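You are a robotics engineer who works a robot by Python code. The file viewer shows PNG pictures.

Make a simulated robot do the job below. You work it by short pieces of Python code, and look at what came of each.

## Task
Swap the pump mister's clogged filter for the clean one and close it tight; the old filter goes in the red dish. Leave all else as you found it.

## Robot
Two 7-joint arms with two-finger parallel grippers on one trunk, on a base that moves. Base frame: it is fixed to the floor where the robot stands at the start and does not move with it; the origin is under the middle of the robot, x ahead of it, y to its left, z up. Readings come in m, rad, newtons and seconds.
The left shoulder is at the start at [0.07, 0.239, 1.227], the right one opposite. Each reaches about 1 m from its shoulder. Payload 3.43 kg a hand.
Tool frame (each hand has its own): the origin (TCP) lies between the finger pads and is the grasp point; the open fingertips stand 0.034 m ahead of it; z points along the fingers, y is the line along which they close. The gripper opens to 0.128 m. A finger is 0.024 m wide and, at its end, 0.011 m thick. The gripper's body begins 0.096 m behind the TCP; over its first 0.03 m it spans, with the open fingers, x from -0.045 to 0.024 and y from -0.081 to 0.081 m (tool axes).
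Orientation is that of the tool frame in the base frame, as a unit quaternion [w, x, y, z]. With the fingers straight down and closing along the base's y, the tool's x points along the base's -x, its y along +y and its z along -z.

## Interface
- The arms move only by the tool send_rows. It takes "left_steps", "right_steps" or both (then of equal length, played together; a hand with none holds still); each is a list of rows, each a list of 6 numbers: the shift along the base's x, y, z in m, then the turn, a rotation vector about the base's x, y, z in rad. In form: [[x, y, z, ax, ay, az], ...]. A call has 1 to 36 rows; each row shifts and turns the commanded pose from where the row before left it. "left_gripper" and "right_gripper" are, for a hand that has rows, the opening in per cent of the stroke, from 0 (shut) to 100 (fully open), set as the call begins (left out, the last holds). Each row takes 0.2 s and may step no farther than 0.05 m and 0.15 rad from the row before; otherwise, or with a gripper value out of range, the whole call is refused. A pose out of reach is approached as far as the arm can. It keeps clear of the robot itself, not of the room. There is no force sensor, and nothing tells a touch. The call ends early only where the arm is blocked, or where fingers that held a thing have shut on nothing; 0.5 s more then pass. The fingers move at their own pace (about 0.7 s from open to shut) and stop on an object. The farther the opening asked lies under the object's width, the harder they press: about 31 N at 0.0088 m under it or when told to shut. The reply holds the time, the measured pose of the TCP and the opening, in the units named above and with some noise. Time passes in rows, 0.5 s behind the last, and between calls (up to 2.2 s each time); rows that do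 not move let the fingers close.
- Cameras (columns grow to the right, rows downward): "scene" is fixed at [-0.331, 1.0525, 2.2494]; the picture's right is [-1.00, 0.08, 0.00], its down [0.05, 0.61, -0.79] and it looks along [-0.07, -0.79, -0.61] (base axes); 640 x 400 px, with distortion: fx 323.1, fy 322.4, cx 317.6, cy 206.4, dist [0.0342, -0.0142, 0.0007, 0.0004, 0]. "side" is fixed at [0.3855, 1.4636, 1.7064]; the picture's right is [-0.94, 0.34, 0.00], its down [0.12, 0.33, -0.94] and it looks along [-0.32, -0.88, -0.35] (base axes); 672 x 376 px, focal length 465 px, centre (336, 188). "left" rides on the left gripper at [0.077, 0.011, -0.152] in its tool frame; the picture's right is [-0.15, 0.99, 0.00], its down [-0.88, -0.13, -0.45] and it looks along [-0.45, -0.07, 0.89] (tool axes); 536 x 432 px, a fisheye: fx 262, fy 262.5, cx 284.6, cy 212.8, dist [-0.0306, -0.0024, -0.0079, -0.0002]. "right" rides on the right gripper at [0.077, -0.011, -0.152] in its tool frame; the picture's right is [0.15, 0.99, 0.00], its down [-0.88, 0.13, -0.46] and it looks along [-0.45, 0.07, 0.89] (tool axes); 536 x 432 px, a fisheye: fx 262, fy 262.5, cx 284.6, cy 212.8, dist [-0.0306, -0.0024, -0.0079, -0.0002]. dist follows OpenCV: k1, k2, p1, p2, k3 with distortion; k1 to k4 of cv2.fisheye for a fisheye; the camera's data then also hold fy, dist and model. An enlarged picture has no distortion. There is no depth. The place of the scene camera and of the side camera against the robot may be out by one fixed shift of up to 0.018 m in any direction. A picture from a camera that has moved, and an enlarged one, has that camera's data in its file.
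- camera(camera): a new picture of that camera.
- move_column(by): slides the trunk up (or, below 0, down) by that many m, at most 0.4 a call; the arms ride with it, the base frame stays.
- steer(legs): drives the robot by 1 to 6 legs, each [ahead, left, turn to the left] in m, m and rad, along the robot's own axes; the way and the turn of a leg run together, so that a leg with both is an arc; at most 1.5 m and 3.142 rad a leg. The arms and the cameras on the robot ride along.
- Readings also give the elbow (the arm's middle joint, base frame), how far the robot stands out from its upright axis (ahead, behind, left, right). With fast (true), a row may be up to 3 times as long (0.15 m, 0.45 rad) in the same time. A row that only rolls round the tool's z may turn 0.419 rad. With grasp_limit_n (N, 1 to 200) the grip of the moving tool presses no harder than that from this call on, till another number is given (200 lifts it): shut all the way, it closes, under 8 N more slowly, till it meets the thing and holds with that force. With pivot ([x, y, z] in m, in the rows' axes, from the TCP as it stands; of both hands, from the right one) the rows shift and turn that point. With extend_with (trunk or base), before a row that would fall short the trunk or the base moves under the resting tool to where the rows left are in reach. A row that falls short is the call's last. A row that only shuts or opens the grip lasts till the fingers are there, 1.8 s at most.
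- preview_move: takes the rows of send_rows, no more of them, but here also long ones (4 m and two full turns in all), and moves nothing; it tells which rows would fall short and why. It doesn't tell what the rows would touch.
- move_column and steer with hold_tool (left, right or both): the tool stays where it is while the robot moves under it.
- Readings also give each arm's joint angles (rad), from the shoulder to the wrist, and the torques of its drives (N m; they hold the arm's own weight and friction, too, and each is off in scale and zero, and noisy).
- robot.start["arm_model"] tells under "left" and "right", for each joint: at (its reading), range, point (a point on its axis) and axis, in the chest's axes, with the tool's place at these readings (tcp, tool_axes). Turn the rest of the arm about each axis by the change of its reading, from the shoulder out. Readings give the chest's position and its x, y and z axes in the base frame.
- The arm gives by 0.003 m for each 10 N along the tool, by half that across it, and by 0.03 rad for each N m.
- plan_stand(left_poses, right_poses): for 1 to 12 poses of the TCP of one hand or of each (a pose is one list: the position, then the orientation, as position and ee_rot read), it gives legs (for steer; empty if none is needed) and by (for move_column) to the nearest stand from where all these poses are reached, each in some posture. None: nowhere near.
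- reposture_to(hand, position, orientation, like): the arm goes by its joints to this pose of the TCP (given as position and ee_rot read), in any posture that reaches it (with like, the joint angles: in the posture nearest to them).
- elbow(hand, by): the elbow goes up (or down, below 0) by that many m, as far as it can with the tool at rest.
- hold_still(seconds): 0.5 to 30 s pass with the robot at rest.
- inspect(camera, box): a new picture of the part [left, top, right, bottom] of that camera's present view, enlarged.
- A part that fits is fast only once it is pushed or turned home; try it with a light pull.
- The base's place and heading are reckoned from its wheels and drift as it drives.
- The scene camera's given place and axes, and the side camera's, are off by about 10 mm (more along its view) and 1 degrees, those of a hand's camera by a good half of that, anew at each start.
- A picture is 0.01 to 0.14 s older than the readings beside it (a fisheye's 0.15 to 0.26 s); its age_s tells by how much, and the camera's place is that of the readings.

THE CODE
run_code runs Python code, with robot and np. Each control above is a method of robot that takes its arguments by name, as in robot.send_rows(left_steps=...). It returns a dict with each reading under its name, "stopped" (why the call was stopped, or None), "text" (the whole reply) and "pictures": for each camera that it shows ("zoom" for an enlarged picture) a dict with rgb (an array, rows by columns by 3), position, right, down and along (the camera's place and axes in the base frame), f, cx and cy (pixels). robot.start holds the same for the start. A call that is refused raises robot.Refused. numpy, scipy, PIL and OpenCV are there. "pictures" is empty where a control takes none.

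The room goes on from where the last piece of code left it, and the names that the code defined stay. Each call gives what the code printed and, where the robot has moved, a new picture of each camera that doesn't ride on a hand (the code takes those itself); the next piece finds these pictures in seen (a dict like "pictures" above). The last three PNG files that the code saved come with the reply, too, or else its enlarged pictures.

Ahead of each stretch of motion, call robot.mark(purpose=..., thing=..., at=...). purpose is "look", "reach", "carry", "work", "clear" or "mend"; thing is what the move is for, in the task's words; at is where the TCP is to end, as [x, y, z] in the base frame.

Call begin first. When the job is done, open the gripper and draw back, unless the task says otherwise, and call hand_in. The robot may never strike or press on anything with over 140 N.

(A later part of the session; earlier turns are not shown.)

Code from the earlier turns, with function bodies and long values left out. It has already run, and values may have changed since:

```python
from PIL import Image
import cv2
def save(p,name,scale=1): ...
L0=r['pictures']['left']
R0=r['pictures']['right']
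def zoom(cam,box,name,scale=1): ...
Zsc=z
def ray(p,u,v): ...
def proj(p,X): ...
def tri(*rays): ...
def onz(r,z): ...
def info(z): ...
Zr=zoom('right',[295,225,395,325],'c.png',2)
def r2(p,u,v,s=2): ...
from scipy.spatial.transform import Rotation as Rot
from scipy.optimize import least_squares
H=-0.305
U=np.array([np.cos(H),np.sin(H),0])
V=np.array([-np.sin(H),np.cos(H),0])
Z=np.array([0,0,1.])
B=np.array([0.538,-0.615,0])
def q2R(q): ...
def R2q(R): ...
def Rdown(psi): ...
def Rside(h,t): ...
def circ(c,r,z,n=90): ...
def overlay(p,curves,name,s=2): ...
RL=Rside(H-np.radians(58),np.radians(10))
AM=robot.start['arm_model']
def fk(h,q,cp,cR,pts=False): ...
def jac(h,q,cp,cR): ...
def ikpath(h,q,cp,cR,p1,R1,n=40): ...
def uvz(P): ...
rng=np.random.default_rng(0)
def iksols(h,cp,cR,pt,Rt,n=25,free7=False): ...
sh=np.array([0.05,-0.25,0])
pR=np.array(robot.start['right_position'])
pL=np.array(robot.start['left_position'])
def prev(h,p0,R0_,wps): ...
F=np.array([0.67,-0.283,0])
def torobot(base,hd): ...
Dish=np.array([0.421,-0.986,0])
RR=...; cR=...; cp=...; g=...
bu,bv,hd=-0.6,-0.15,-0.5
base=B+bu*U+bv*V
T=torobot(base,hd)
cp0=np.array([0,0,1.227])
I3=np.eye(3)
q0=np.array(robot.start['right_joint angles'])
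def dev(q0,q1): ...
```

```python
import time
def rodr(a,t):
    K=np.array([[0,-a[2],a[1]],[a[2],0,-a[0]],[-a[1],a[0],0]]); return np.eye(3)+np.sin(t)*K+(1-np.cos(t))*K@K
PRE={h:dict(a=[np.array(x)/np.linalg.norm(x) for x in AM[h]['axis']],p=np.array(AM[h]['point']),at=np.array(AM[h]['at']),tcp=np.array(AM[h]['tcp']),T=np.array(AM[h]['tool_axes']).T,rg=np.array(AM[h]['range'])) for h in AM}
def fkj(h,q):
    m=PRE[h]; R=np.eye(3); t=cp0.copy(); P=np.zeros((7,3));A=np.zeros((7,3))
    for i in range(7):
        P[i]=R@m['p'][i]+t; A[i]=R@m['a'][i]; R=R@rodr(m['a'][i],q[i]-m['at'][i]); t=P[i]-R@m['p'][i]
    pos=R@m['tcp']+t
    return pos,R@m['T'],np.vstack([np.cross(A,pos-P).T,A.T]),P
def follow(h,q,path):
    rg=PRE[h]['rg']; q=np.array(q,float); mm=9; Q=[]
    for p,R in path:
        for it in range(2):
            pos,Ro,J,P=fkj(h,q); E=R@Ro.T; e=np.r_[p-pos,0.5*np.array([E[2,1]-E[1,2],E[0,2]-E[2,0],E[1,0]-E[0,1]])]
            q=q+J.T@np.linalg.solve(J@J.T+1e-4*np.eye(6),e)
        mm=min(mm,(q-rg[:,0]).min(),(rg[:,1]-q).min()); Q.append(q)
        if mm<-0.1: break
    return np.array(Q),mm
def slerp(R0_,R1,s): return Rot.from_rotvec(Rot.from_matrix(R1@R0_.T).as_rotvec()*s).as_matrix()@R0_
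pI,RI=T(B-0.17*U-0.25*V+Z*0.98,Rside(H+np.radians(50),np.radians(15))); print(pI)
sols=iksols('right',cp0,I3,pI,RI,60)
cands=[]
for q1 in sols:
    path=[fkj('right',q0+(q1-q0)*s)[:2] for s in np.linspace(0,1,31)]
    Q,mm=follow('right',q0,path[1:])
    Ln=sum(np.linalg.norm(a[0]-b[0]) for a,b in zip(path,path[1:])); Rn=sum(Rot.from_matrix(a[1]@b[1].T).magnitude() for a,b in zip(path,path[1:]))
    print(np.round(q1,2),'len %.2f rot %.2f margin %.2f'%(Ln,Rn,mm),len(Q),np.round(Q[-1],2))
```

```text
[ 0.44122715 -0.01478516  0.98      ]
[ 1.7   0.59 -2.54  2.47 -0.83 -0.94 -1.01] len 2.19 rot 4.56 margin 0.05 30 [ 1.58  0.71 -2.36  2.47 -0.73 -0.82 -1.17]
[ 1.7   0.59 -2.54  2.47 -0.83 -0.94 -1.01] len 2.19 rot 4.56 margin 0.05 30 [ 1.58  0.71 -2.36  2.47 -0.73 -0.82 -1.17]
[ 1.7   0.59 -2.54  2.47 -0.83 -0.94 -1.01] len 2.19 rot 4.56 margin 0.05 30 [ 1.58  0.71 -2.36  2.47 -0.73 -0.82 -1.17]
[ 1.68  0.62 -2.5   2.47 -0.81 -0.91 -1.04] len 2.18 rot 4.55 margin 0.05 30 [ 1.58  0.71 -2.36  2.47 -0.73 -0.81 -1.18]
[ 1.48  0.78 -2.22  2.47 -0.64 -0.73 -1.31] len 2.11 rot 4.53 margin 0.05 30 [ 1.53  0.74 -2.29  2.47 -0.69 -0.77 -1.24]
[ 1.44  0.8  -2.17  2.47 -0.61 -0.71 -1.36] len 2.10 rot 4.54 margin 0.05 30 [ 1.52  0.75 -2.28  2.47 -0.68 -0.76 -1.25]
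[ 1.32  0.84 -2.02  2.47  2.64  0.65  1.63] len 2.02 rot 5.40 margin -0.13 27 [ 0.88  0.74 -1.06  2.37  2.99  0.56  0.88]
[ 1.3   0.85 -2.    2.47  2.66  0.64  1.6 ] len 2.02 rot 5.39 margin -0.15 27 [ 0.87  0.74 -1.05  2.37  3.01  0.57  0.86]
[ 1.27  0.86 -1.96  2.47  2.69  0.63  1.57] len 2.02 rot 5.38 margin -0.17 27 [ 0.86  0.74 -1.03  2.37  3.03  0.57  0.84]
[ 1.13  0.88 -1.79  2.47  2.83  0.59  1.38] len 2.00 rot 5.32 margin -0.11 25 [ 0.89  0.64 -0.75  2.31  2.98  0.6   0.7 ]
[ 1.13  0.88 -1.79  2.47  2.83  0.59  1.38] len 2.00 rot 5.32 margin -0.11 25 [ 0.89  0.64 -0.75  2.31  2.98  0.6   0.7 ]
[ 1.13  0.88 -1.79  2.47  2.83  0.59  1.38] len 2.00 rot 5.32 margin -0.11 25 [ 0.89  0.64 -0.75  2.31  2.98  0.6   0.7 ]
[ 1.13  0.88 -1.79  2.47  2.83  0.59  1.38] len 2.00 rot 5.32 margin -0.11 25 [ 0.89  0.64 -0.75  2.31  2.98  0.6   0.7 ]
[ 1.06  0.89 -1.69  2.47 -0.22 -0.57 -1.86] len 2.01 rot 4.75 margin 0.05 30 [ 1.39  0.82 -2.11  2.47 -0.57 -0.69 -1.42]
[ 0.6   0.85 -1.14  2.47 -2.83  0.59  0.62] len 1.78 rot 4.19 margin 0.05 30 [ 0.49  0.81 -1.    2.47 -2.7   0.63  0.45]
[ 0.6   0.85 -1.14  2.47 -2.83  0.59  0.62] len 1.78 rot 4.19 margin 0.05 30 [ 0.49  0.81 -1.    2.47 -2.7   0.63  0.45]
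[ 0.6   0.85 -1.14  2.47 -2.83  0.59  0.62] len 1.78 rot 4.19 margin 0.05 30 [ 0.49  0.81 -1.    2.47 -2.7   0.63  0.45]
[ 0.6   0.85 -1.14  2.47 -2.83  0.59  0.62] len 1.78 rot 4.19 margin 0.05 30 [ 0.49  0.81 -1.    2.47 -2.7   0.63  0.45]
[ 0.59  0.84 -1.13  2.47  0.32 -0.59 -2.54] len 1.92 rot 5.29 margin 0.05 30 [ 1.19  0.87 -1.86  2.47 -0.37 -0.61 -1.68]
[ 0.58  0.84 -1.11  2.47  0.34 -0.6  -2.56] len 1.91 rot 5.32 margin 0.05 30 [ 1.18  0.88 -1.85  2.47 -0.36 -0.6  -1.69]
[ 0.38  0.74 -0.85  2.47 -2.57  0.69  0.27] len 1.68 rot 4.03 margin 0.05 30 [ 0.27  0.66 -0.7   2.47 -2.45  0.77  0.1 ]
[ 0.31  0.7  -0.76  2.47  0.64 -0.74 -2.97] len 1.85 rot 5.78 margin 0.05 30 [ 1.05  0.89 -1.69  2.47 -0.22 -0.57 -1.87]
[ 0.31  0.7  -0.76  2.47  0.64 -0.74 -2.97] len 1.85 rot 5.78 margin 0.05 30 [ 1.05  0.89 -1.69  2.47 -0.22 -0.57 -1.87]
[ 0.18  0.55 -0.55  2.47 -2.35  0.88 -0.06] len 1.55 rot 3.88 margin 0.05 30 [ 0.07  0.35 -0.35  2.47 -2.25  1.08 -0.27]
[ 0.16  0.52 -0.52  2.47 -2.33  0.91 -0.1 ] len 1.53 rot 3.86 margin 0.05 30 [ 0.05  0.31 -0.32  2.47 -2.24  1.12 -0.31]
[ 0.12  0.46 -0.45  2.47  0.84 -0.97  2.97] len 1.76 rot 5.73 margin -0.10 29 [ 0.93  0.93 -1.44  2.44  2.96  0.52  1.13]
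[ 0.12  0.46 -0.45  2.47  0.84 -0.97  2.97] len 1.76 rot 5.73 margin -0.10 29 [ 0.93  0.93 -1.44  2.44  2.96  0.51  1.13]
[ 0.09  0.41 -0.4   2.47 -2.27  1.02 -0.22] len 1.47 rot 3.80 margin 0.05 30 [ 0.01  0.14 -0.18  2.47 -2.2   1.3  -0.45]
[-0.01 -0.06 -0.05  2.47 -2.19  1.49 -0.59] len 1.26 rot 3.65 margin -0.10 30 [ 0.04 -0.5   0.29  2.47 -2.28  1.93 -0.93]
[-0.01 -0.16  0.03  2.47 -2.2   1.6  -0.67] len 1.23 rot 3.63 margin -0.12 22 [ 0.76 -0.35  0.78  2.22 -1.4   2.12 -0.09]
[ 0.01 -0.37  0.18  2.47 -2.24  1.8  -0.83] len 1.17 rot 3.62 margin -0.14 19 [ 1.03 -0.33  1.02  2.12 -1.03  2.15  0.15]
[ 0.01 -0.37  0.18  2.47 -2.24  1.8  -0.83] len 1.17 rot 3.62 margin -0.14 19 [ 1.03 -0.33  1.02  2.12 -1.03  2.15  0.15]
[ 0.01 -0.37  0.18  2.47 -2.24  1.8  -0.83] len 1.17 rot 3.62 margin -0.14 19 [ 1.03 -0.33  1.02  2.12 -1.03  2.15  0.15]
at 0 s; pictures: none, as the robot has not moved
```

```python
S0=robot.start['pictures']['scene']
print('counter corner',onz(ray(S0,327,198),0.9),'kettle',onz(ray(S0,355,172),0.9))
bu,bv,hd=-0.6,-0.10,-0.5
base=B+bu*U+bv*V; T=torobot(base,hd); print(base)
pI,RI=T(g-RR[:,2]*.17+Z*.03,RR); print(pI)
p0,R0_=fkj('right',q0)[:2]
def bez(p0,R0_,p1,R1,x,n=24):
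    out=[]; w=Rot.from_matrix(R1@R0_.T).as_rotvec()
    S=np.linspace(0,1,n+1)[1:,None]; b1=3*S*(1-S)**2; b2=3*S*S*(1-S)
    P=p0+(p1-p0)*S+b1*x[0:3]+b2*x[3:6]
    Rs=(Rot.from_rotvec((b1*x[6:9]+b2*x[9:12])*4)*Rot.from_rotvec(w*S)*Rot.from_matrix(R0_))
    return P,Rs
def cost(x,verb=False):
    P,Rs=bez(p0,R0_,pI,RI,x); M=Rs.as_matrix()
    rg=PRE['right']['rg']; q=q0.copy(); pen=0; jl=0
    for p,R in zip(P,M):
        qo=q
        for it in range(2):
            pos,Ro,J,PP=fkj('right',q); E=R@Ro.T; e=np.r_[p-pos,0.5*np.array([E[2,1]-E[1,2],E[0,2]-E[2,0],E[1,0]-E[0,1]])]
            q=q+J.T@np.linalg.solve(J@J.T+1e-4*np.eye(6),e)
        m=np.minimum(q-rg[:,0],rg[:,1]-q); pen+=np.maximum(0,0.25-m).sum(); jl+=np.linalg.norm(q-qo)
        pen+=10*max(0,0.91-p[2])
        if verb: print(np.round(p,2),np.round(q,2),np.round(PP[3],2),np.round(PP[5],2))
    Ln=np.linalg.norm(np.diff(np.vstack([p0,P]),axis=0),axis=1).sum(); Rn=(Rs[1:]*Rs[:-1].inv()).magnitude().sum()+(Rs[0]*Rot.from_matrix(R0_).inv()).magnitude()
    if verb: print(Ln,Rn,jl,pen)
    return Ln+0.15*Rn+0.03*jl+0.5*pen
# seed from the joint path
q1=min(iksols('right',cp0,I3,pI,RI,40),key=lambda q:np.linalg.norm(q-np.array([0.5,0.5,-0.8,1.9,-2,0.9,-0.5]))); print(q1)
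ref=[fkj('right',q0+(q1-q0)*s)[:2] for s in np.linspace(0,1,25)[1:]]
def ff(x):
    P,Rs=bez(p0,R0_,pI,RI,x); return np.r_[(P-np.array([r[0] for r in ref])).ravel(),(Rs*Rot.from_matrix([r[1] for r in ref]).inv()).as_rotvec().ravel()*.2]
xb=least_squares(ff,np.zeros(12)).x; cb=cost(xb); print(xb,cb)
t0=time.time(); sg=0.04
while time.time()-t0<40:
    x=xb*(1-rng.uniform(0,.05))+rng.normal(0,sg,12)*rng.uniform(.2,1); c_=cost(x)
    if c_<cb: xb,cb=x,c_
print(np.round(xb,3),cb); cost(xb,True)
```

```text
counter corner [-0.55453032 -0.7948789   0.9       ] kettle [-0.81479405 -1.12760342  0.9       ]
[-0.06433749 -0.53020879  0.        ]
[0.54794494 0.03640064 0.94160397]
[ 0.53227134  0.5018067  -0.75669885  1.8460003  -1.43106427  0.76709077
 -0.92253189]
[-0.71749323 -0.31839396  0.55567796  0.48279647  0.17434118  0.76566172
 -0.08801575  0.48442509  0.40204614  0.54188862  0.26830673 -0.15985761] 2.404102712137919
[-0.13  -0.201  0.133  0.057 -0.124  0.426 -0.066  0.699  0.567  0.493
  0.636 -0.258] 1.9538007019157186
[ 0.24 -0.78  1.16] [1.8  0.45 1.33 1.47 1.04 1.56 0.96] [ 0.42 -0.45  1.33] [ 0.33 -0.77  1.39]
[ 0.24 -0.76  1.17] [1.63 0.36 1.3  1.46 0.88 1.5  0.91] [ 0.45 -0.42  1.26] [ 0.4  -0.74  1.35]
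[ 0.25 -0.75  1.18] [1.46 0.28 1.26 1.49 0.75 1.45 0.87] [ 0.47 -0.38  1.2 ] [ 0.45 -0.71  1.3 ]
[ 0.25 -0.73  1.19] [1.3  0.21 1.22 1.52 0.63 1.39 0.87] [ 0.47 -0.36  1.13] [ 0.48 -0.67  1.25]
[ 0.26 -0.71  1.21] [1.15 0.16 1.17 1.56 0.52 1.36 0.88] [ 0.45 -0.33  1.07] [ 0.5  -0.65  1.2 ]
[ 0.27 -0.68  1.22] [1.02 0.13 1.13 1.59 0.41 1.34 0.9 ] [ 0.43 -0.32  1.02] [ 0.5  -0.63  1.15]
[ 0.29 -0.66  1.23] [0.9  0.12 1.08 1.62 0.31 1.34 0.92] [ 0.41 -0.31  0.98] [ 0.49 -0.61  1.12]
[ 0.3  -0.63  1.24] [0.8  0.11 1.03 1.64 0.2  1.35 0.94] [ 0.38 -0.31  0.95] [ 0.49 -0.6   1.09]
[ 0.32 -0.6   1.24] [0.72 0.12 0.99 1.66 0.1  1.37 0.94] [ 0.36 -0.31  0.92] [ 0.48 -0.59  1.07]
[ 0.33 -0.57  1.25] [ 0.65  0.12  0.94  1.69 -0.    1.4   0.94] [ 0.34 -0.32  0.91] [ 0.47 -0.59  1.06]
[ 0.35 -0.53  1.26] [ 0.6   0.13  0.9   1.72 -0.11  1.42  0.92] [ 0.32 -0.32  0.89] [ 0.47 -0.58  1.05]
[ 0.37 -0.5   1.26] [ 0.55  0.14  0.86  1.75 -0.22  1.44  0.9 ] [ 0.3  -0.32  0.88] [ 0.46 -0.57  1.05]
[ 0.39 -0.46  1.26] [ 0.51  0.15  0.82  1.78 -0.33  1.46  0.87] [ 0.29 -0.32  0.87] [ 0.46 -0.56  1.05]
[ 0.41 -0.42  1.25] [ 0.48  0.15  0.77  1.82 -0.45  1.48  0.83] [ 0.28 -0.32  0.87] [ 0.45 -0.55  1.06]
[ 0.43 -0.38  1.24] [ 0.46  0.14  0.73  1.87 -0.58  1.49  0.78] [ 0.28 -0.32  0.86] [ 0.45 -0.53  1.06]
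[ 0.44 -0.34  1.23] [ 0.45  0.13  0.68  1.91 -0.71  1.51  0.72] [ 0.27 -0.31  0.86] [ 0.45 -0.51  1.07]
[ 0.46 -0.29  1.21] [ 0.43  0.11  0.63  1.95 -0.85  1.53  0.64] [ 0.27 -0.3   0.86] [ 0.46 -0.48  1.07]
[ 0.48 -0.25  1.19] [ 0.42  0.07  0.57  1.99 -0.99  1.56  0.53] [ 0.27 -0.29  0.85] [ 0.46 -0.45  1.07]
[ 0.49 -0.2   1.17] [ 0.41  0.02  0.51  2.02 -1.14  1.6   0.39] [ 0.26 -0.27  0.85] [ 0.47 -0.42  1.07]
[ 0.51 -0.16  1.13] [ 0.39 -0.03  0.45  2.03 -1.29  1.64  0.21] [ 0.26 -0.24  0.84] [ 0.48 -0.38  1.06]
[ 0.52 -0.11  1.1 ] [ 0.36 -0.08  0.37  2.02 -1.44  1.67 -0.03] [ 0.25 -0.22  0.84] [ 0.49 -0.34  1.05]
[ 0.53 -0.06  1.05] [ 0.33 -0.12  0.28  1.98 -1.6   1.69 -0.33] [ 0.24 -0.2   0.84] [ 0.5  -0.29  1.03]
[ 0.54 -0.01  1.  ] [ 0.31 -0.15  0.17  1.93 -1.75  1.68 -0.66] [ 0.22 -0.18  0.83] [ 0.51 -0.25  1.  ]
[0.55 0.04 0.94] [ 0.29 -0.15  0.04  1.85 -1.92  1.64 -1.02] [ 0.22 -0.18  0.83] [ 0.52 -0.2   0.98]
1.0118156792546342 5.242165393806795 5.188673786335513 0.0
at 0 s; pictures: none, as the robot has not moved
```

```python
res=[(cb,xb.copy())]
def opt(xb,tt=22):
    # small CMA-like search
    m=xb.copy(); C=np.eye(12)*0.06**2; best=(cost(m),m.copy()); t0=time.time()
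    while time.time()-t0<tt:
        X=rng.multivariate_normal(m,C,24); c=np.array([cost(x) for x in X]); i=np.argsort(c)[:6]
        if c[i[0]]<best[0]: best=(c[i[0]],X[i[0]].copy())
        D=X[i]-m; C=0.8*C+0.2*D.T@D/6; m=X[i].mean(0)
    return best
q1=np.array([0.53,0.5,-0.757,1.846,-1.431+np.pi,-0.767,-0.9225+np.pi])
ref=[fkj('right',q0+(q1-q0)*s)[:2] for s in np.linspace(0,1,25)[1:]]
xs=least_squares(ff,np.zeros(12)).x
res.append(opt(xs,45)); print([r[0] for r in res]); cost(res[-1][1],True)
```

```text
[np.float64(1.9538007019157186), np.float64(2.788486181143424)]
[ 0.27 -0.76  1.12] [1.8  0.33 1.4  1.76 1.31 1.37 0.92] [ 0.45 -0.41  1.32] [ 0.3  -0.71  1.35]
[ 0.29 -0.73  1.09] [1.66 0.17 1.44 1.91 1.42 1.21 0.87] [ 0.48 -0.34  1.27] [ 0.33 -0.65  1.3 ]
[ 0.3  -0.72  1.06] [1.55 0.05 1.47 2.   1.53 1.07 0.88] [ 0.49 -0.29  1.22] [ 0.36 -0.6   1.26]
[ 0.31 -0.71  1.04] [ 1.45 -0.03  1.49  2.05  1.63  0.98  0.92] [ 0.49 -0.26  1.18] [ 0.37 -0.57  1.22]
[ 0.32 -0.71  1.02] [ 1.38 -0.08  1.52  2.07  1.71  0.91  0.99] [ 0.49 -0.24  1.15] [ 0.38 -0.55  1.19]
[ 0.32 -0.71  1.  ] [ 1.33 -0.1   1.55  2.07  1.78  0.86  1.06] [ 0.48 -0.23  1.13] [ 0.39 -0.55  1.16]
[ 0.32 -0.72  0.99] [ 1.32 -0.09  1.58  2.06  1.83  0.84  1.13] [ 0.48 -0.23  1.12] [ 0.38 -0.55  1.15]
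[ 0.32 -0.72  0.97] [ 1.32 -0.07  1.61  2.04  1.87  0.84  1.18] [ 0.48 -0.24  1.12] [ 0.38 -0.56  1.14]
[ 0.32 -0.73  0.96] [ 1.35 -0.02  1.64  2.02  1.9   0.87  1.23] [ 0.48 -0.26  1.13] [ 0.37 -0.58  1.14]
[ 0.32 -0.73  0.95] [1.39 0.03 1.68 2.   1.91 0.92 1.27] [ 0.49 -0.28  1.15] [ 0.36 -0.6   1.14]
[ 0.32 -0.74  0.94] [1.45 0.1  1.71 1.97 1.9  0.98 1.31] [ 0.49 -0.31  1.18] [ 0.35 -0.62  1.15]
[ 0.32 -0.74  0.94] [1.51 0.17 1.75 1.94 1.87 1.06 1.36] [ 0.48 -0.34  1.2 ] [ 0.34 -0.64  1.15]
[ 0.32 -0.73  0.93] [1.58 0.24 1.78 1.91 1.82 1.14 1.41] [ 0.47 -0.37  1.23] [ 0.32 -0.66  1.16]
[ 0.32 -0.72  0.93] [1.64 0.31 1.81 1.88 1.75 1.23 1.48] [ 0.46 -0.4   1.25] [ 0.31 -0.68  1.16]
[ 0.33 -0.7   0.93] [1.69 0.36 1.84 1.85 1.68 1.32 1.55] [ 0.45 -0.42  1.27] [ 0.29 -0.7   1.16]
[ 0.34 -0.67  0.93] [1.73 0.4  1.88 1.84 1.6  1.42 1.63] [ 0.44 -0.43  1.28] [ 0.29 -0.7   1.16]
[ 0.35 -0.63  0.93] [1.77 0.42 1.93 1.84 1.54 1.5  1.71] [ 0.44 -0.44  1.29] [ 0.29 -0.7   1.15]
[ 0.36 -0.58  0.93] [1.79 0.4  1.99 1.87 1.48 1.58 1.8 ] [ 0.44 -0.43  1.3 ] [ 0.29 -0.68  1.13]
[ 0.38 -0.52  0.93] [1.8  0.36 2.07 1.93 1.44 1.65 1.9 ] [ 0.45 -0.41  1.3 ] [ 0.31 -0.65  1.11]
[ 0.4  -0.44  0.93] [1.8  0.28 2.17 2.   1.43 1.7  2.02] [ 0.46 -0.38  1.31] [ 0.33 -0.6   1.09]
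[ 0.43 -0.35  0.93] [1.81 0.16 2.31 2.06 1.47 1.74 2.2 ] [ 0.48 -0.33  1.31] [ 0.36 -0.54  1.07]
[ 0.46 -0.24  0.94] [1.82 0.01 2.49 2.09 1.57 1.76 2.44] [ 0.49 -0.26  1.31] [ 0.4  -0.44  1.04]
[ 0.5  -0.11  0.94] [ 1.84 -0.16  2.71  2.04  1.74  1.75  2.79] [ 0.48 -0.18  1.32] [ 0.45 -0.33  1.02]
[0.55 0.04 0.94] [ 1.84 -0.31  2.94  1.85  1.93  1.66  3.23] [ 0.46 -0.1   1.32] [ 0.5  -0.18  0.99]
1.0719338323283605 4.1577780836138984 5.139541367632552 1.8773987904880047
at 0 s; pictures: none, as the robot has not moved
```

```python
def cost2(q1,verb=False):
    rg=PRE['right']['rg']
    path=[fkj('right',q0+(q1-q0)*s) for s in np.linspace(0,1,11)]
    P=np.array([p[0] for p in path]); Rs=Rot.from_matrix([p[1] for p in path])
    d=P[-1]-P[0]; s=np.clip((P-P[0])@d/(d@d),0,1); dv=np.linalg.norm(P-P[0]-s[:,None]*d,axis=1).max()
    sink=min(P[0,2],P[-1,2])-P[:,2].min()
    L1=np.linalg.norm(np.diff(P,axis=0),axis=1).sum(); R1=(Rs[1:]*Rs[:-1].inv()).magnitude().sum()
    P2,R2=bez(P[-1],path[-1][1],pI,RI,np.zeros(12),12)
    Q,mm=follow('right',q1,zip(P2,R2.as_matrix())); mm=min(mm,(q1-rg[:,0]).min(),(rg[:,1]-q1).min())
    L2=np.linalg.norm(pI-P[-1]); Rn=Rot.from_matrix(RI@path[-1][1].T).magnitude()
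    if verb: print('q1',np.round(q1,2),'p',np.round(P[-1],3),'z',np.round(path[-1][1][:,2],2),'x',np.round(path[-1][1][:,0],2),'dev %.2f sink %.2f L %.2f %.2f R %.2f %.2f mm %.2f'%(dv,sink,L1,L2,R1,Rn,mm),np.round(Q[-1],2)); print(np.round(P,2).tolist())
    return L1+L2+0.15*(R1+Rn)+10*max(0,dv-0.16)+10*max(0,sink-0.025)+3*max(0,0.3-mm)+10*max(0,1.0-P[:,2].min())+(12-len(Q))*0.1
def opt2(x,tt):
    m=x.copy(); C=np.eye(7)*0.25**2; best=(cost2(m),m.copy()); t0=time.time()
    while time.time()-t0<tt:
        X=rng.multivariate_normal(m,C,28); c=np.array([cost2(x) for x in X]); i=np.argsort(c)[:7]
        if c[i[0]]<best[0]: best=(c[i[0]],X[i[0]].copy())
        D=X[i]-m; C=0.8*C+0.2*D.T@D/7; m=X[i].mean(0)
    return best
rs2=[]
for x in ([0.6,0.4,0.0,1.6,1.3,-0.6,1.9],[0.6,0.4,0.0,1.6,-1.0,1.2,-0.5],[0.6,0.6,-0.3,1.4,0.5,1.2,0.0]):
    b=opt2(np.array(x),14); rs2.append(b); print(b[0]); cost2(b[1],True)
```

```text
1.8101074413643168
q1 [ 0.31 -0.    0.92  2.11  2.44  0.61  1.56] p [ 0.404 -0.732  1.053] z [ 0.24 -0.96  0.13] x [-0.94 -0.2   0.28] dev 0.08 sink 0.00 L 0.29 0.79 R 2.01 2.88 mm 0.30 [ 0.67  0.6  -0.98  1.85  1.87 -0.58  2.15]
[[0.25, -0.79, 1.15], [0.25, -0.81, 1.15], [0.26, -0.83, 1.14], [0.27, -0.84, 1.14], [0.28, -0.85, 1.14], [0.3, -0.85, 1.14], [0.33, -0.84, 1.14], [0.35, -0.83, 1.12], [0.37, -0.8, 1.11], [0.39, -0.77, 1.08], [0.4, -0.73, 1.05]]
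1.6673384085607739
q1 [-0.06  0.34  0.79  2.2  -0.27  1.69 -0.73] p [ 0.225 -0.337  1.158] z [-0.25  0.85  0.46] x [-0.08 -0.49  0.87] dev 0.16 sink 0.01 L 0.61 0.54 R 2.65 0.77 mm 0.30 [ 0.29 -0.06 -0.06  1.85 -1.85  1.53 -0.98]
[[0.25, -0.79, 1.15], [0.18, -0.76, 1.15], [0.14, -0.72, 1.16], [0.11, -0.68, 1.19], [0.1, -0.63, 1.22], [0.11, -0.58, 1.25], [0.13, -0.53, 1.27], [0.16, -0.48, 1.26], [0.19, -0.43, 1.24], [0.22, -0.38, 1.21], [0.23, -0.34, 1.16]]
1.668173450906925
q1 [-0.06  0.31  0.79  2.2  -0.3   1.69 -0.78] p [ 0.229 -0.334  1.153] z [-0.23  0.85  0.47] x [-0.13 -0.51  0.85] dev 0.16 sink 0.01 L 0.61 0.53 R 2.69 0.79 mm 0.30 [ 0.29 -0.06 -0.05  1.85 -1.86  1.53 -0.98]
[[0.25, -0.79, 1.15], [0.19, -0.75, 1.15], [0.14, -0.72, 1.16], [0.11, -0.68, 1.19], [0.1, -0.63, 1.22], [0.11, -0.58, 1.25], [0.14, -0.53, 1.26], [0.17, -0.48, 1.26], [0.2, -0.43, 1.24], [0.22, -0.38, 1.2], [0.23, -0.33, 1.15]]
at 0 s; pictures: none, as the robot has not moved
```

```python
qR1=rs2[0][1].copy()
FL1=zoom('left',[115,180,235,300],'a.png',2); info(FL1)
FL2=zoom('left',[350,160,470,280],'b.png',2); info(FL2)
def toolpts(p,R,pts): return p+np.atleast_2d(pts)@R.T
RL0=q2R(robot.start['left_ee_rot']); w=0.1278/2
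for Zz,sgn,n in ((FL1,-1,'a.png'),(FL2,1,'b.png')):
    overlay(Zz,[toolpts(pL,RL0,[[0.012,sgn*w,-0.09],[0.012,sgn*w,0.034],[-0.012,sgn*w,0.034],[-0.012,sgn*w,-0.09]]),toolpts(pL,RL0,[[0.012,sgn*w,0.034],[0.012,sgn*(w+.011),0.034]])],n)
```

```text
{'position': [0.5753, -0.0661, 1.3397], 'right': [0.1434, 0.9897, 0.0005], 'down': [0.8815, -0.1279, 0.4546], 'along': [0.45, -0.0646, -0.8908], 'f': 861.0, 'cx': 701.6, 'cy': 152.4, 'age_s': 0.211} (536, 536, 3)
{'position': [0.5753, -0.0661, 1.3397], 'right': [0.1434, 0.9897, 0.0005], 'down': [0.8815, -0.1279, 0.4546], 'along': [0.45, -0.0646, -0.8908], 'f': 820.5, 'cx': -209.9, 'cy': 237.5, 'age_s': 0.211} (536, 536, 3)
at 0 s; pictures: a.png, b.png
```

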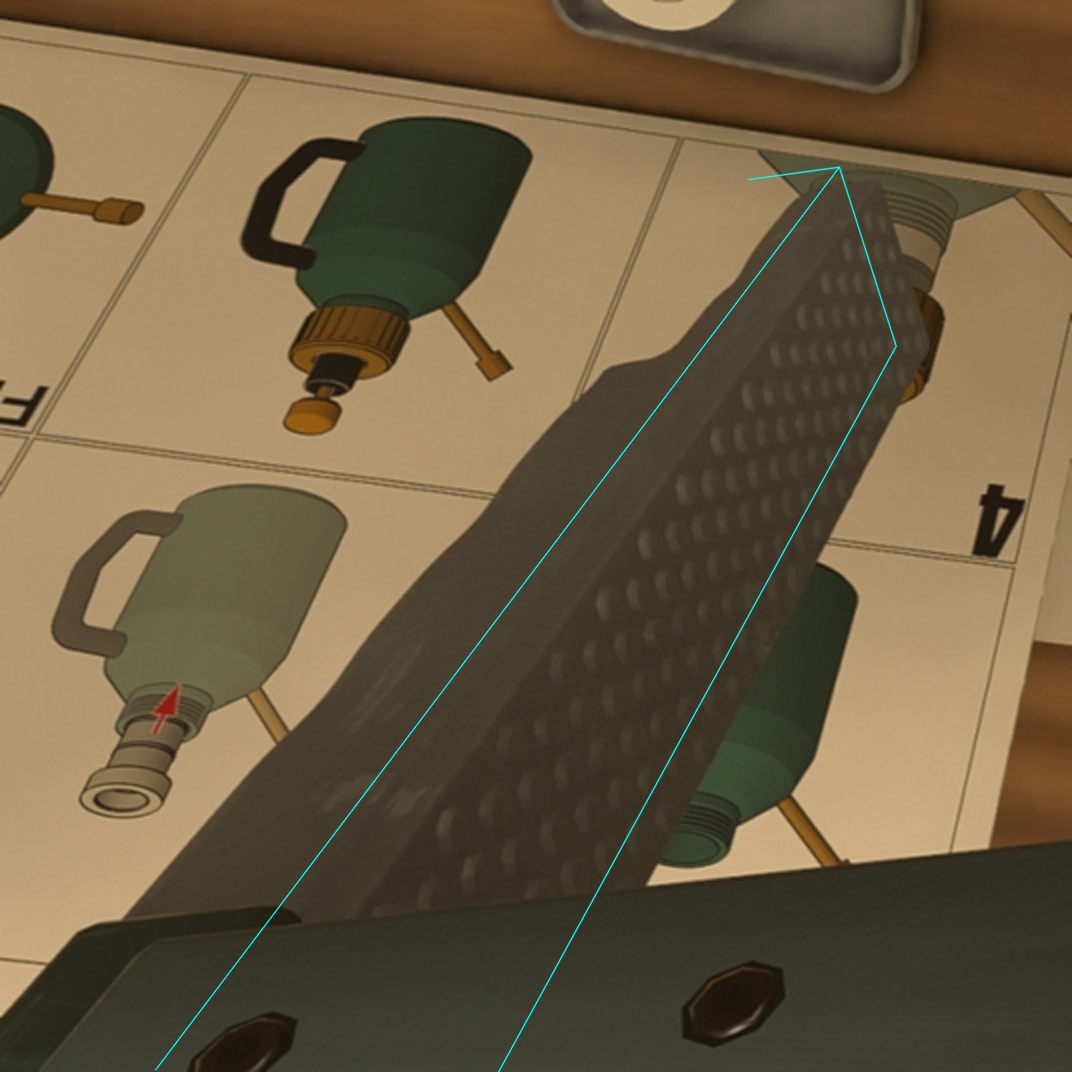

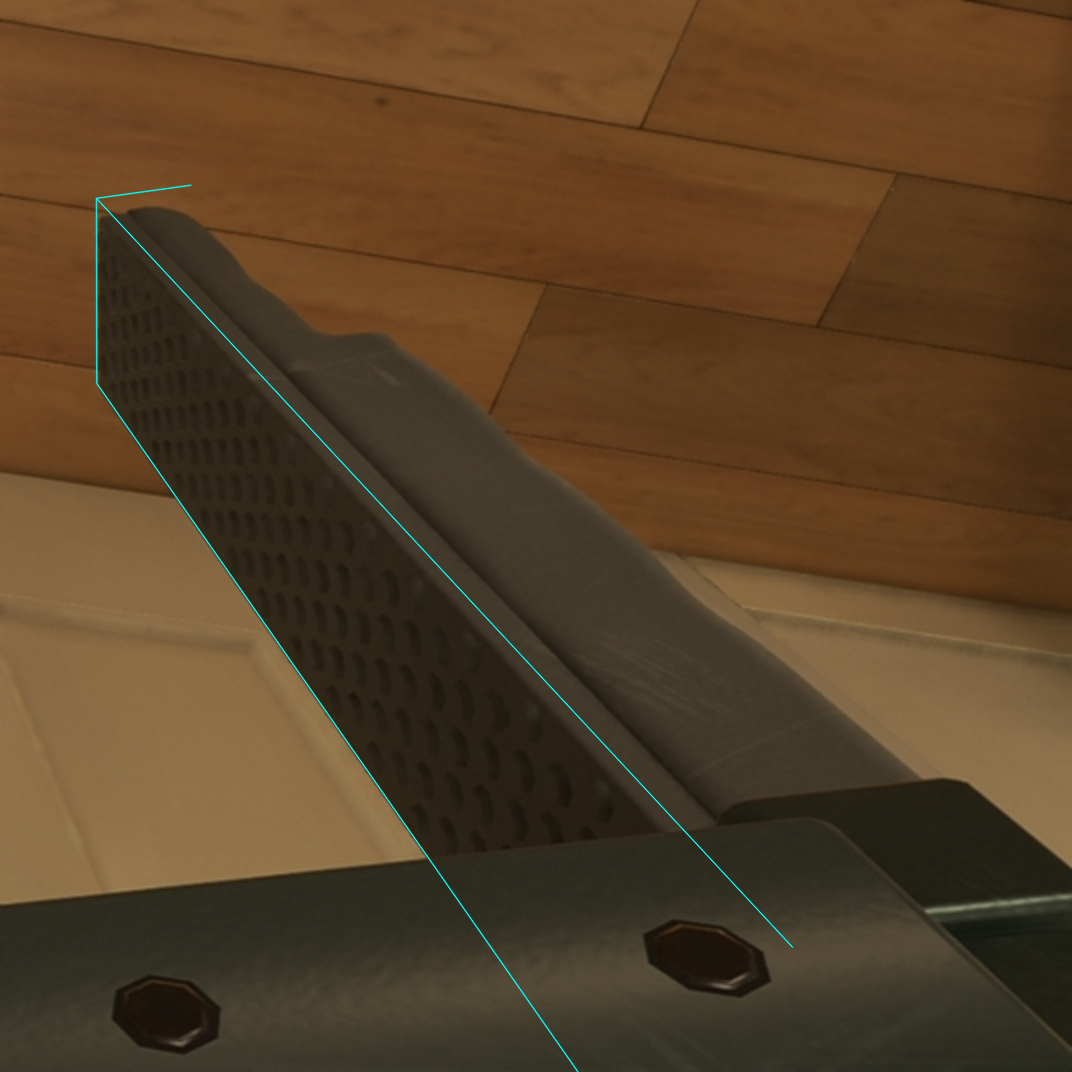

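```python
def enh(p,name,s=2,g=0.6):
    a=(np.asarray(p['rgb'])/255.)**g*255
    Image.fromarray(cv2.resize(a.astype(np.uint8),None,fx=s,fy=s,interpolation=cv2.INTER_CUBIC)).save(name)
FR1=zoom('right',[95,160,215,280],'a.png',2); enh(FR1,'a.png')
FR2=zoom('right',[335,185,455,305],'b.png',2); enh(FR2,'b.png')
enh(FL1,'c.png')
```

```text
at 0 s; pictures: a.png, b.png, c.png
```

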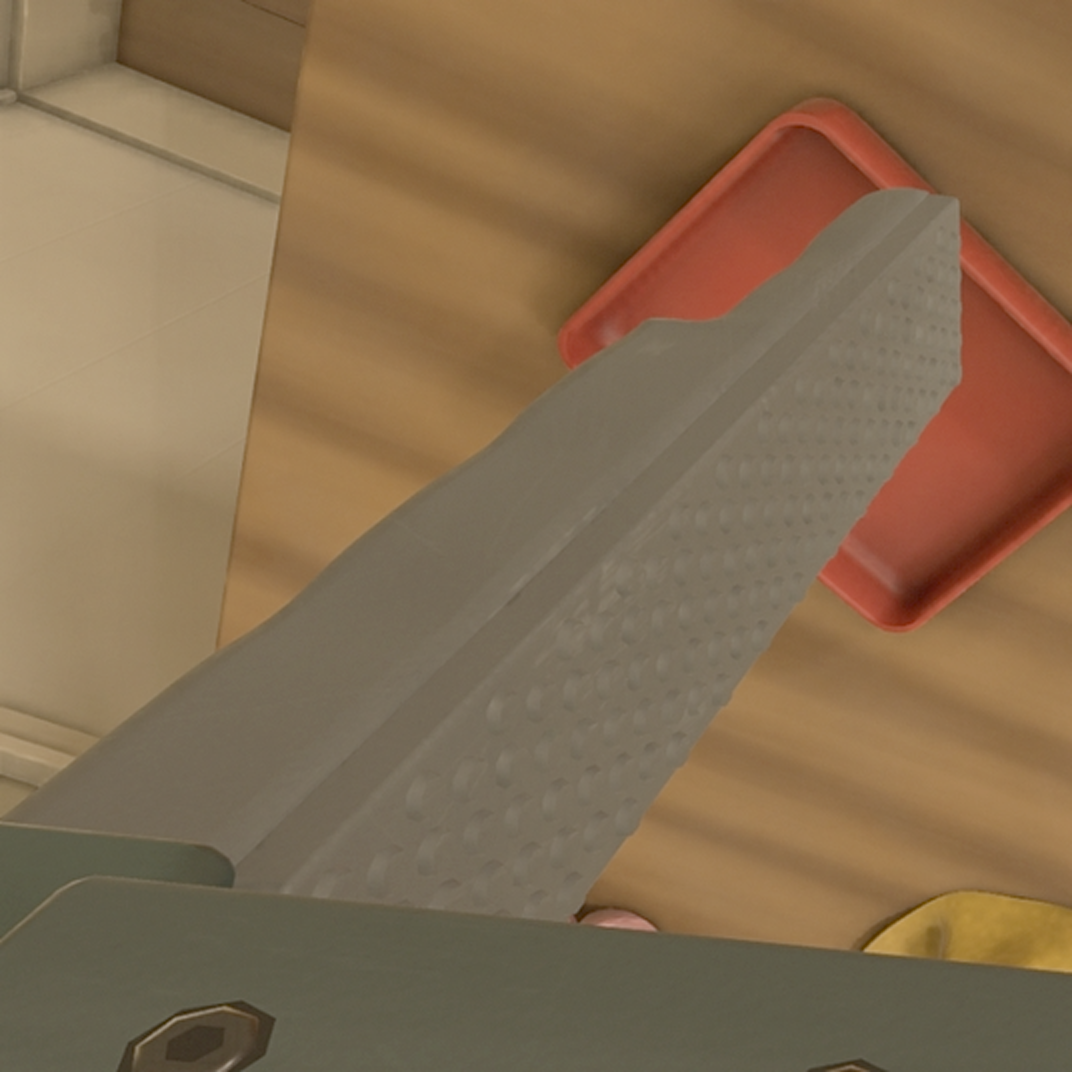

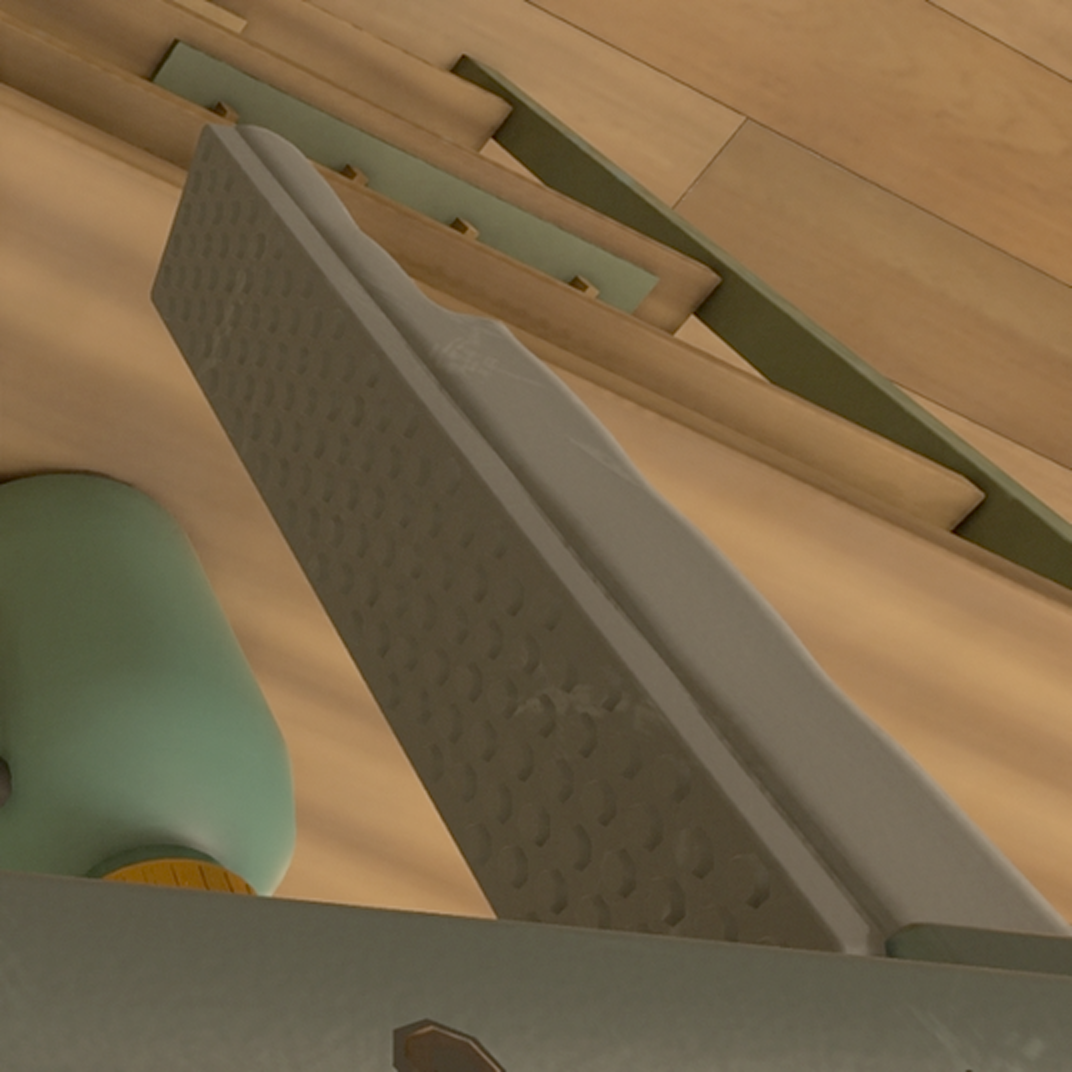

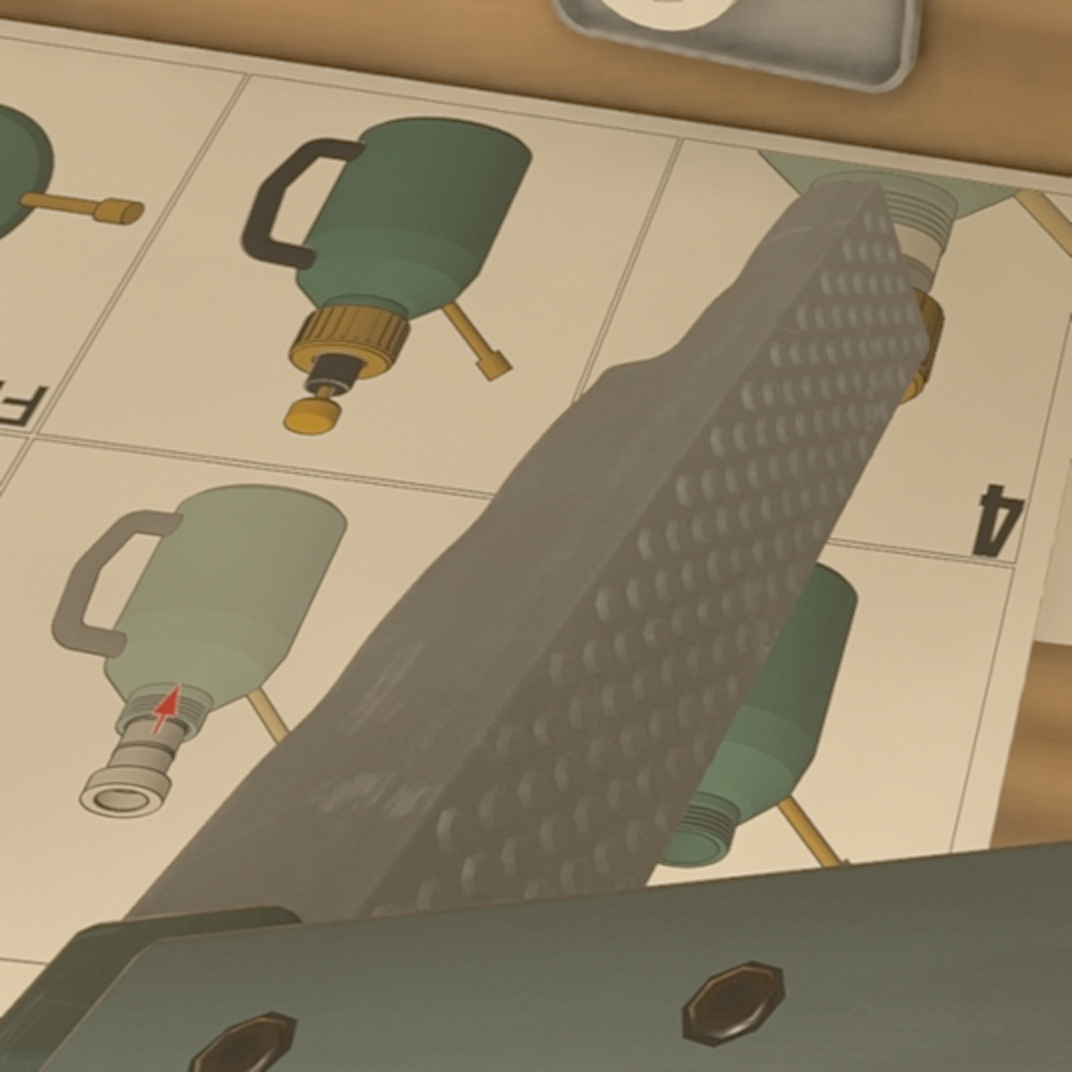

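```python
def fix(p,x):
    q=dict(p); Rc=np.stack([p['right'],p['down'],p['along']],1)
    q['position']=np.array(p['position'])+Rc@x[:3]; Rn=Rc@Rot.from_rotvec(x[3:6]).as_matrix()
    q['right'],q['down'],q['along']=Rn.T; return q
RR0=q2R(robot.start['right_ee_rot'])
FOBS={'left':(pL,RL0,0.1278,[(FL1,-1,(878,181),(929,357),(359,915),(647,886)),(FL2,1,(99,215),(97,384),(668,831),(425,858))]),
      'right':(pR,RR0,0.1279,[(FR1,-1,(959,198),(960,381),(281,891),(569,920)),(FR2,1,(206,124),(150,296),(843,951),(497,918))])}
def fres(h,x,shape):
    p,R,op,obs=FOBS[h]; out=[]; w=op/2+shape[0]; hw=0.012+shape[1]; zt=0.034+shape[2]
    for Zz,sg,c1,c2,e1,e2 in obs:
        q=fix(Zz,x); uv=(proj(q,toolpts(p,R,[[hw,sg*w,zt],[-hw,sg*w,zt],[hw+shape[3],sg*w,-0.06],[-hw-shape[3],sg*w,-0.06]]))+.5)*2-.5
        out+=list(uv[0]-c1)+list(uv[1]-c2)
        for a,b,e in ((uv[0],uv[2],e1),(uv[1],uv[3],e2)):
            d=(b-a)/np.linalg.norm(b-a); v=np.array(e)-a; out.append(d[0]*v[1]-d[1]*v[0])
    return np.array(out)
def f(x): return np.r_[fres('left',x[:6],x[12:])/1.5,fres('right',x[6:12],x[12:])/1.5,x[[0,1,2,6,7,8]]/.005,x[[3,4,5,9,10,11]]/.01,x[12:]/.0007]
s=least_squares(f,np.zeros(16)); print(np.round(s.x*1000,1)); print(np.round(s.fun[:24]*1.5,1)); print(np.round(np.sqrt(np.diag(np.linalg.inv(s.jac.T@s.jac)))*1000,1))
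CAL={'left':s.x[:6].copy(),'right':s.x[6:12].copy()}
print('bench corner',tri(r2(fix(L0,CAL['left']),594,160),r2(fix(R0,CAL['right']),977,546)))
```

```text
[-1.3  0.4 -6.   6.6 -4.6  4.6  1.9 -2.5  3.5 -2.   9.4  4.8 -0.1 -0.4
  0.   0. ]
[-1.7  2.6 -0.2 -5.1 -2.1  3.6 -2.4 -1.2  1.4  3.9 -2.   3.6 -0.1  0.8
  0.7 -0.7  0.8 -1.3 -0.5 -1.9  0.6  1.9  0.4 -0.6]
[0.3 0.4 2.  1.5 1.6 1.3 0.3 0.4 1.9 1.4 1.6 1.2 0.6 0.1 0.7 0.1]
bench corner (array([ 0.55169727, -0.04029306,  0.80910515]), [0.00010148293236661653, 0.0001014829323664793])
at 0 s; pictures: none, as the robot has not moved
```

```python
x0,y0,h0=robot.start['robot x, y, heading']; th=hd-h0
d=Rot.from_euler('z',-h0).apply(base-np.array([x0,y0,0]))[:2]
Vm=np.array([[np.sin(th),-(1-np.cos(th))],[1-np.cos(th),np.sin(th)]])/th
al=np.linalg.solve(Vm,d); print(al,th)
robot.mark(purpose='reach',thing='pump mister',at=[float(x) for x in g])
ST=robot.steer(legs=[[float(al[0]),float(al[1]),float(th)]]); print(ST['text'])
L1=robot.camera(camera='left')['pictures']['left']; save(L1,'a.png',2)
```

```text
[ 0.07079731 -0.53242174] -0.496
time: 3.6
left_position: [0.4847, -0.9045, 1.1889]
left_ee_rot: [-0.001, 0.237, 0.971, 0.001]
left_opening: 0.1278
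left_joint angles: [1.791, -0.002, -1.353, 1.108, 1.674, -1.859, 1.15]
left_joint torques: [27.69, 1.21, 7.11, -0.38, 0.13, -0.18, 0.29]
left_elbow: [0.4692, -0.5778, 1.3277]
right_position: [-0.1994, -1.3554, 1.1504]
right_ee_rot: [-0.001, 0.238, 0.971, 0.0]
right_opening: 0.1279
right_joint angles: [1.972, 0.527, 1.358, 1.532, 1.229, 1.585, 1.04]
right_joint torques: [14.36, -7.97, -6.39, -3.87, 0.4, 0.23, -0.11]
right_elbow: [0.0662, -1.1453, 1.3709]
trunk travel left (down, up): [-0.708, 0.232]
robot x, y, heading: [-0.0625, -0.5377, -0.485]
stands out: [0.705, 0.299, 0.301, 0.871]
chest position: [-0.0554, -0.5398, 1.227]
chest axes: [[0.8865, -0.4628, -0.0039], [0.4628, 0.8865, 0.0011], [0.0029, -0.0028, 1.0]]
at 4 s; pictures: scene, side, a.png
```

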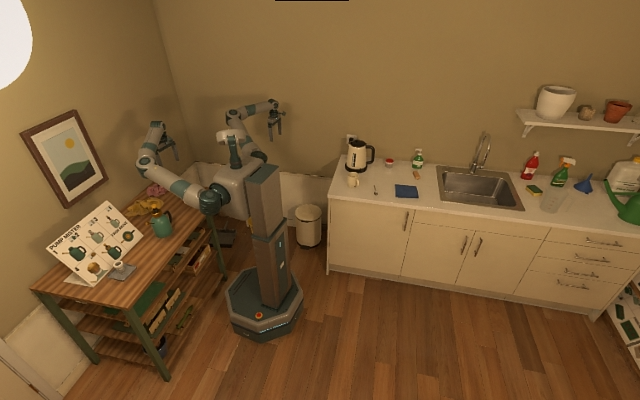

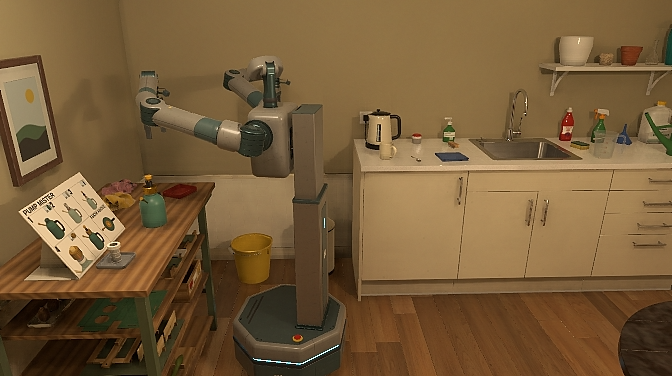

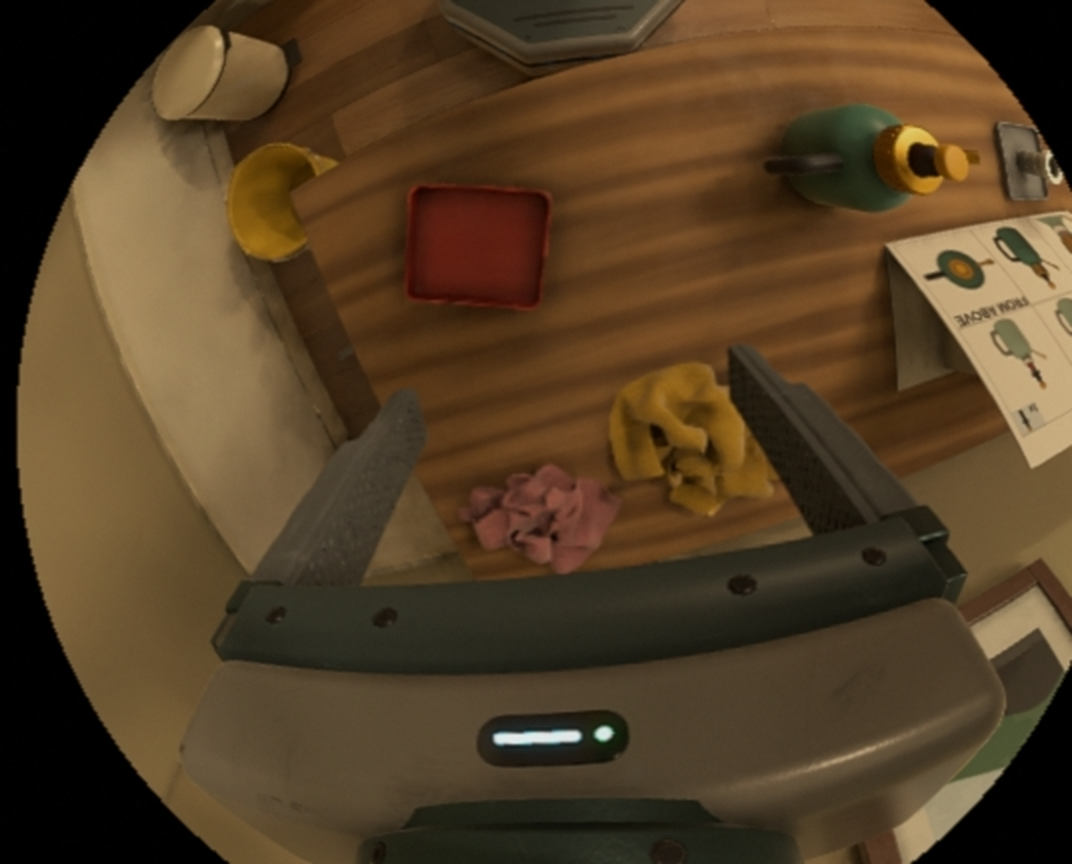

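```python
A1=zoom('left',[378,30,498,130],'a.png',2); info(A1)
A1d=zoom('left',[185,70,295,180],'x.png',2)
A1c=zoom('left',[435,95,535,235],'x.png',2)
Zs1=zoom('side',[125,168,185,232],'b.png',2); info(Zs1)
Zs2=zoom('scene',[45,198,145,288],'c.png',2)
```

```text
{'position': [0.4219, -0.8585, 1.3403], 'right': [0.5859, 0.8104, -0.001], 'down': [0.7219, -0.5214, 0.455], 'along': [0.3682, -0.2673, -0.8905], 'f': 297.8, 'cx': -102.8, 'cy': 638.4, 'age_s': 0.231} (536, 536, 3)
{'position': [0.3855, 1.4636, 1.7064], 'right': [-0.9414, 0.3374, 0.0], 'down': [0.1169, 0.3261, -0.9381], 'along': [-0.3165, -0.8831, -0.3464], 'f': 2730.9, 'cx': 1399.4, 'cy': 117.5, 'age_s': 0.024} (376, 672, 3)
at 4 s; pictures: x.png, b.png, c.png
```

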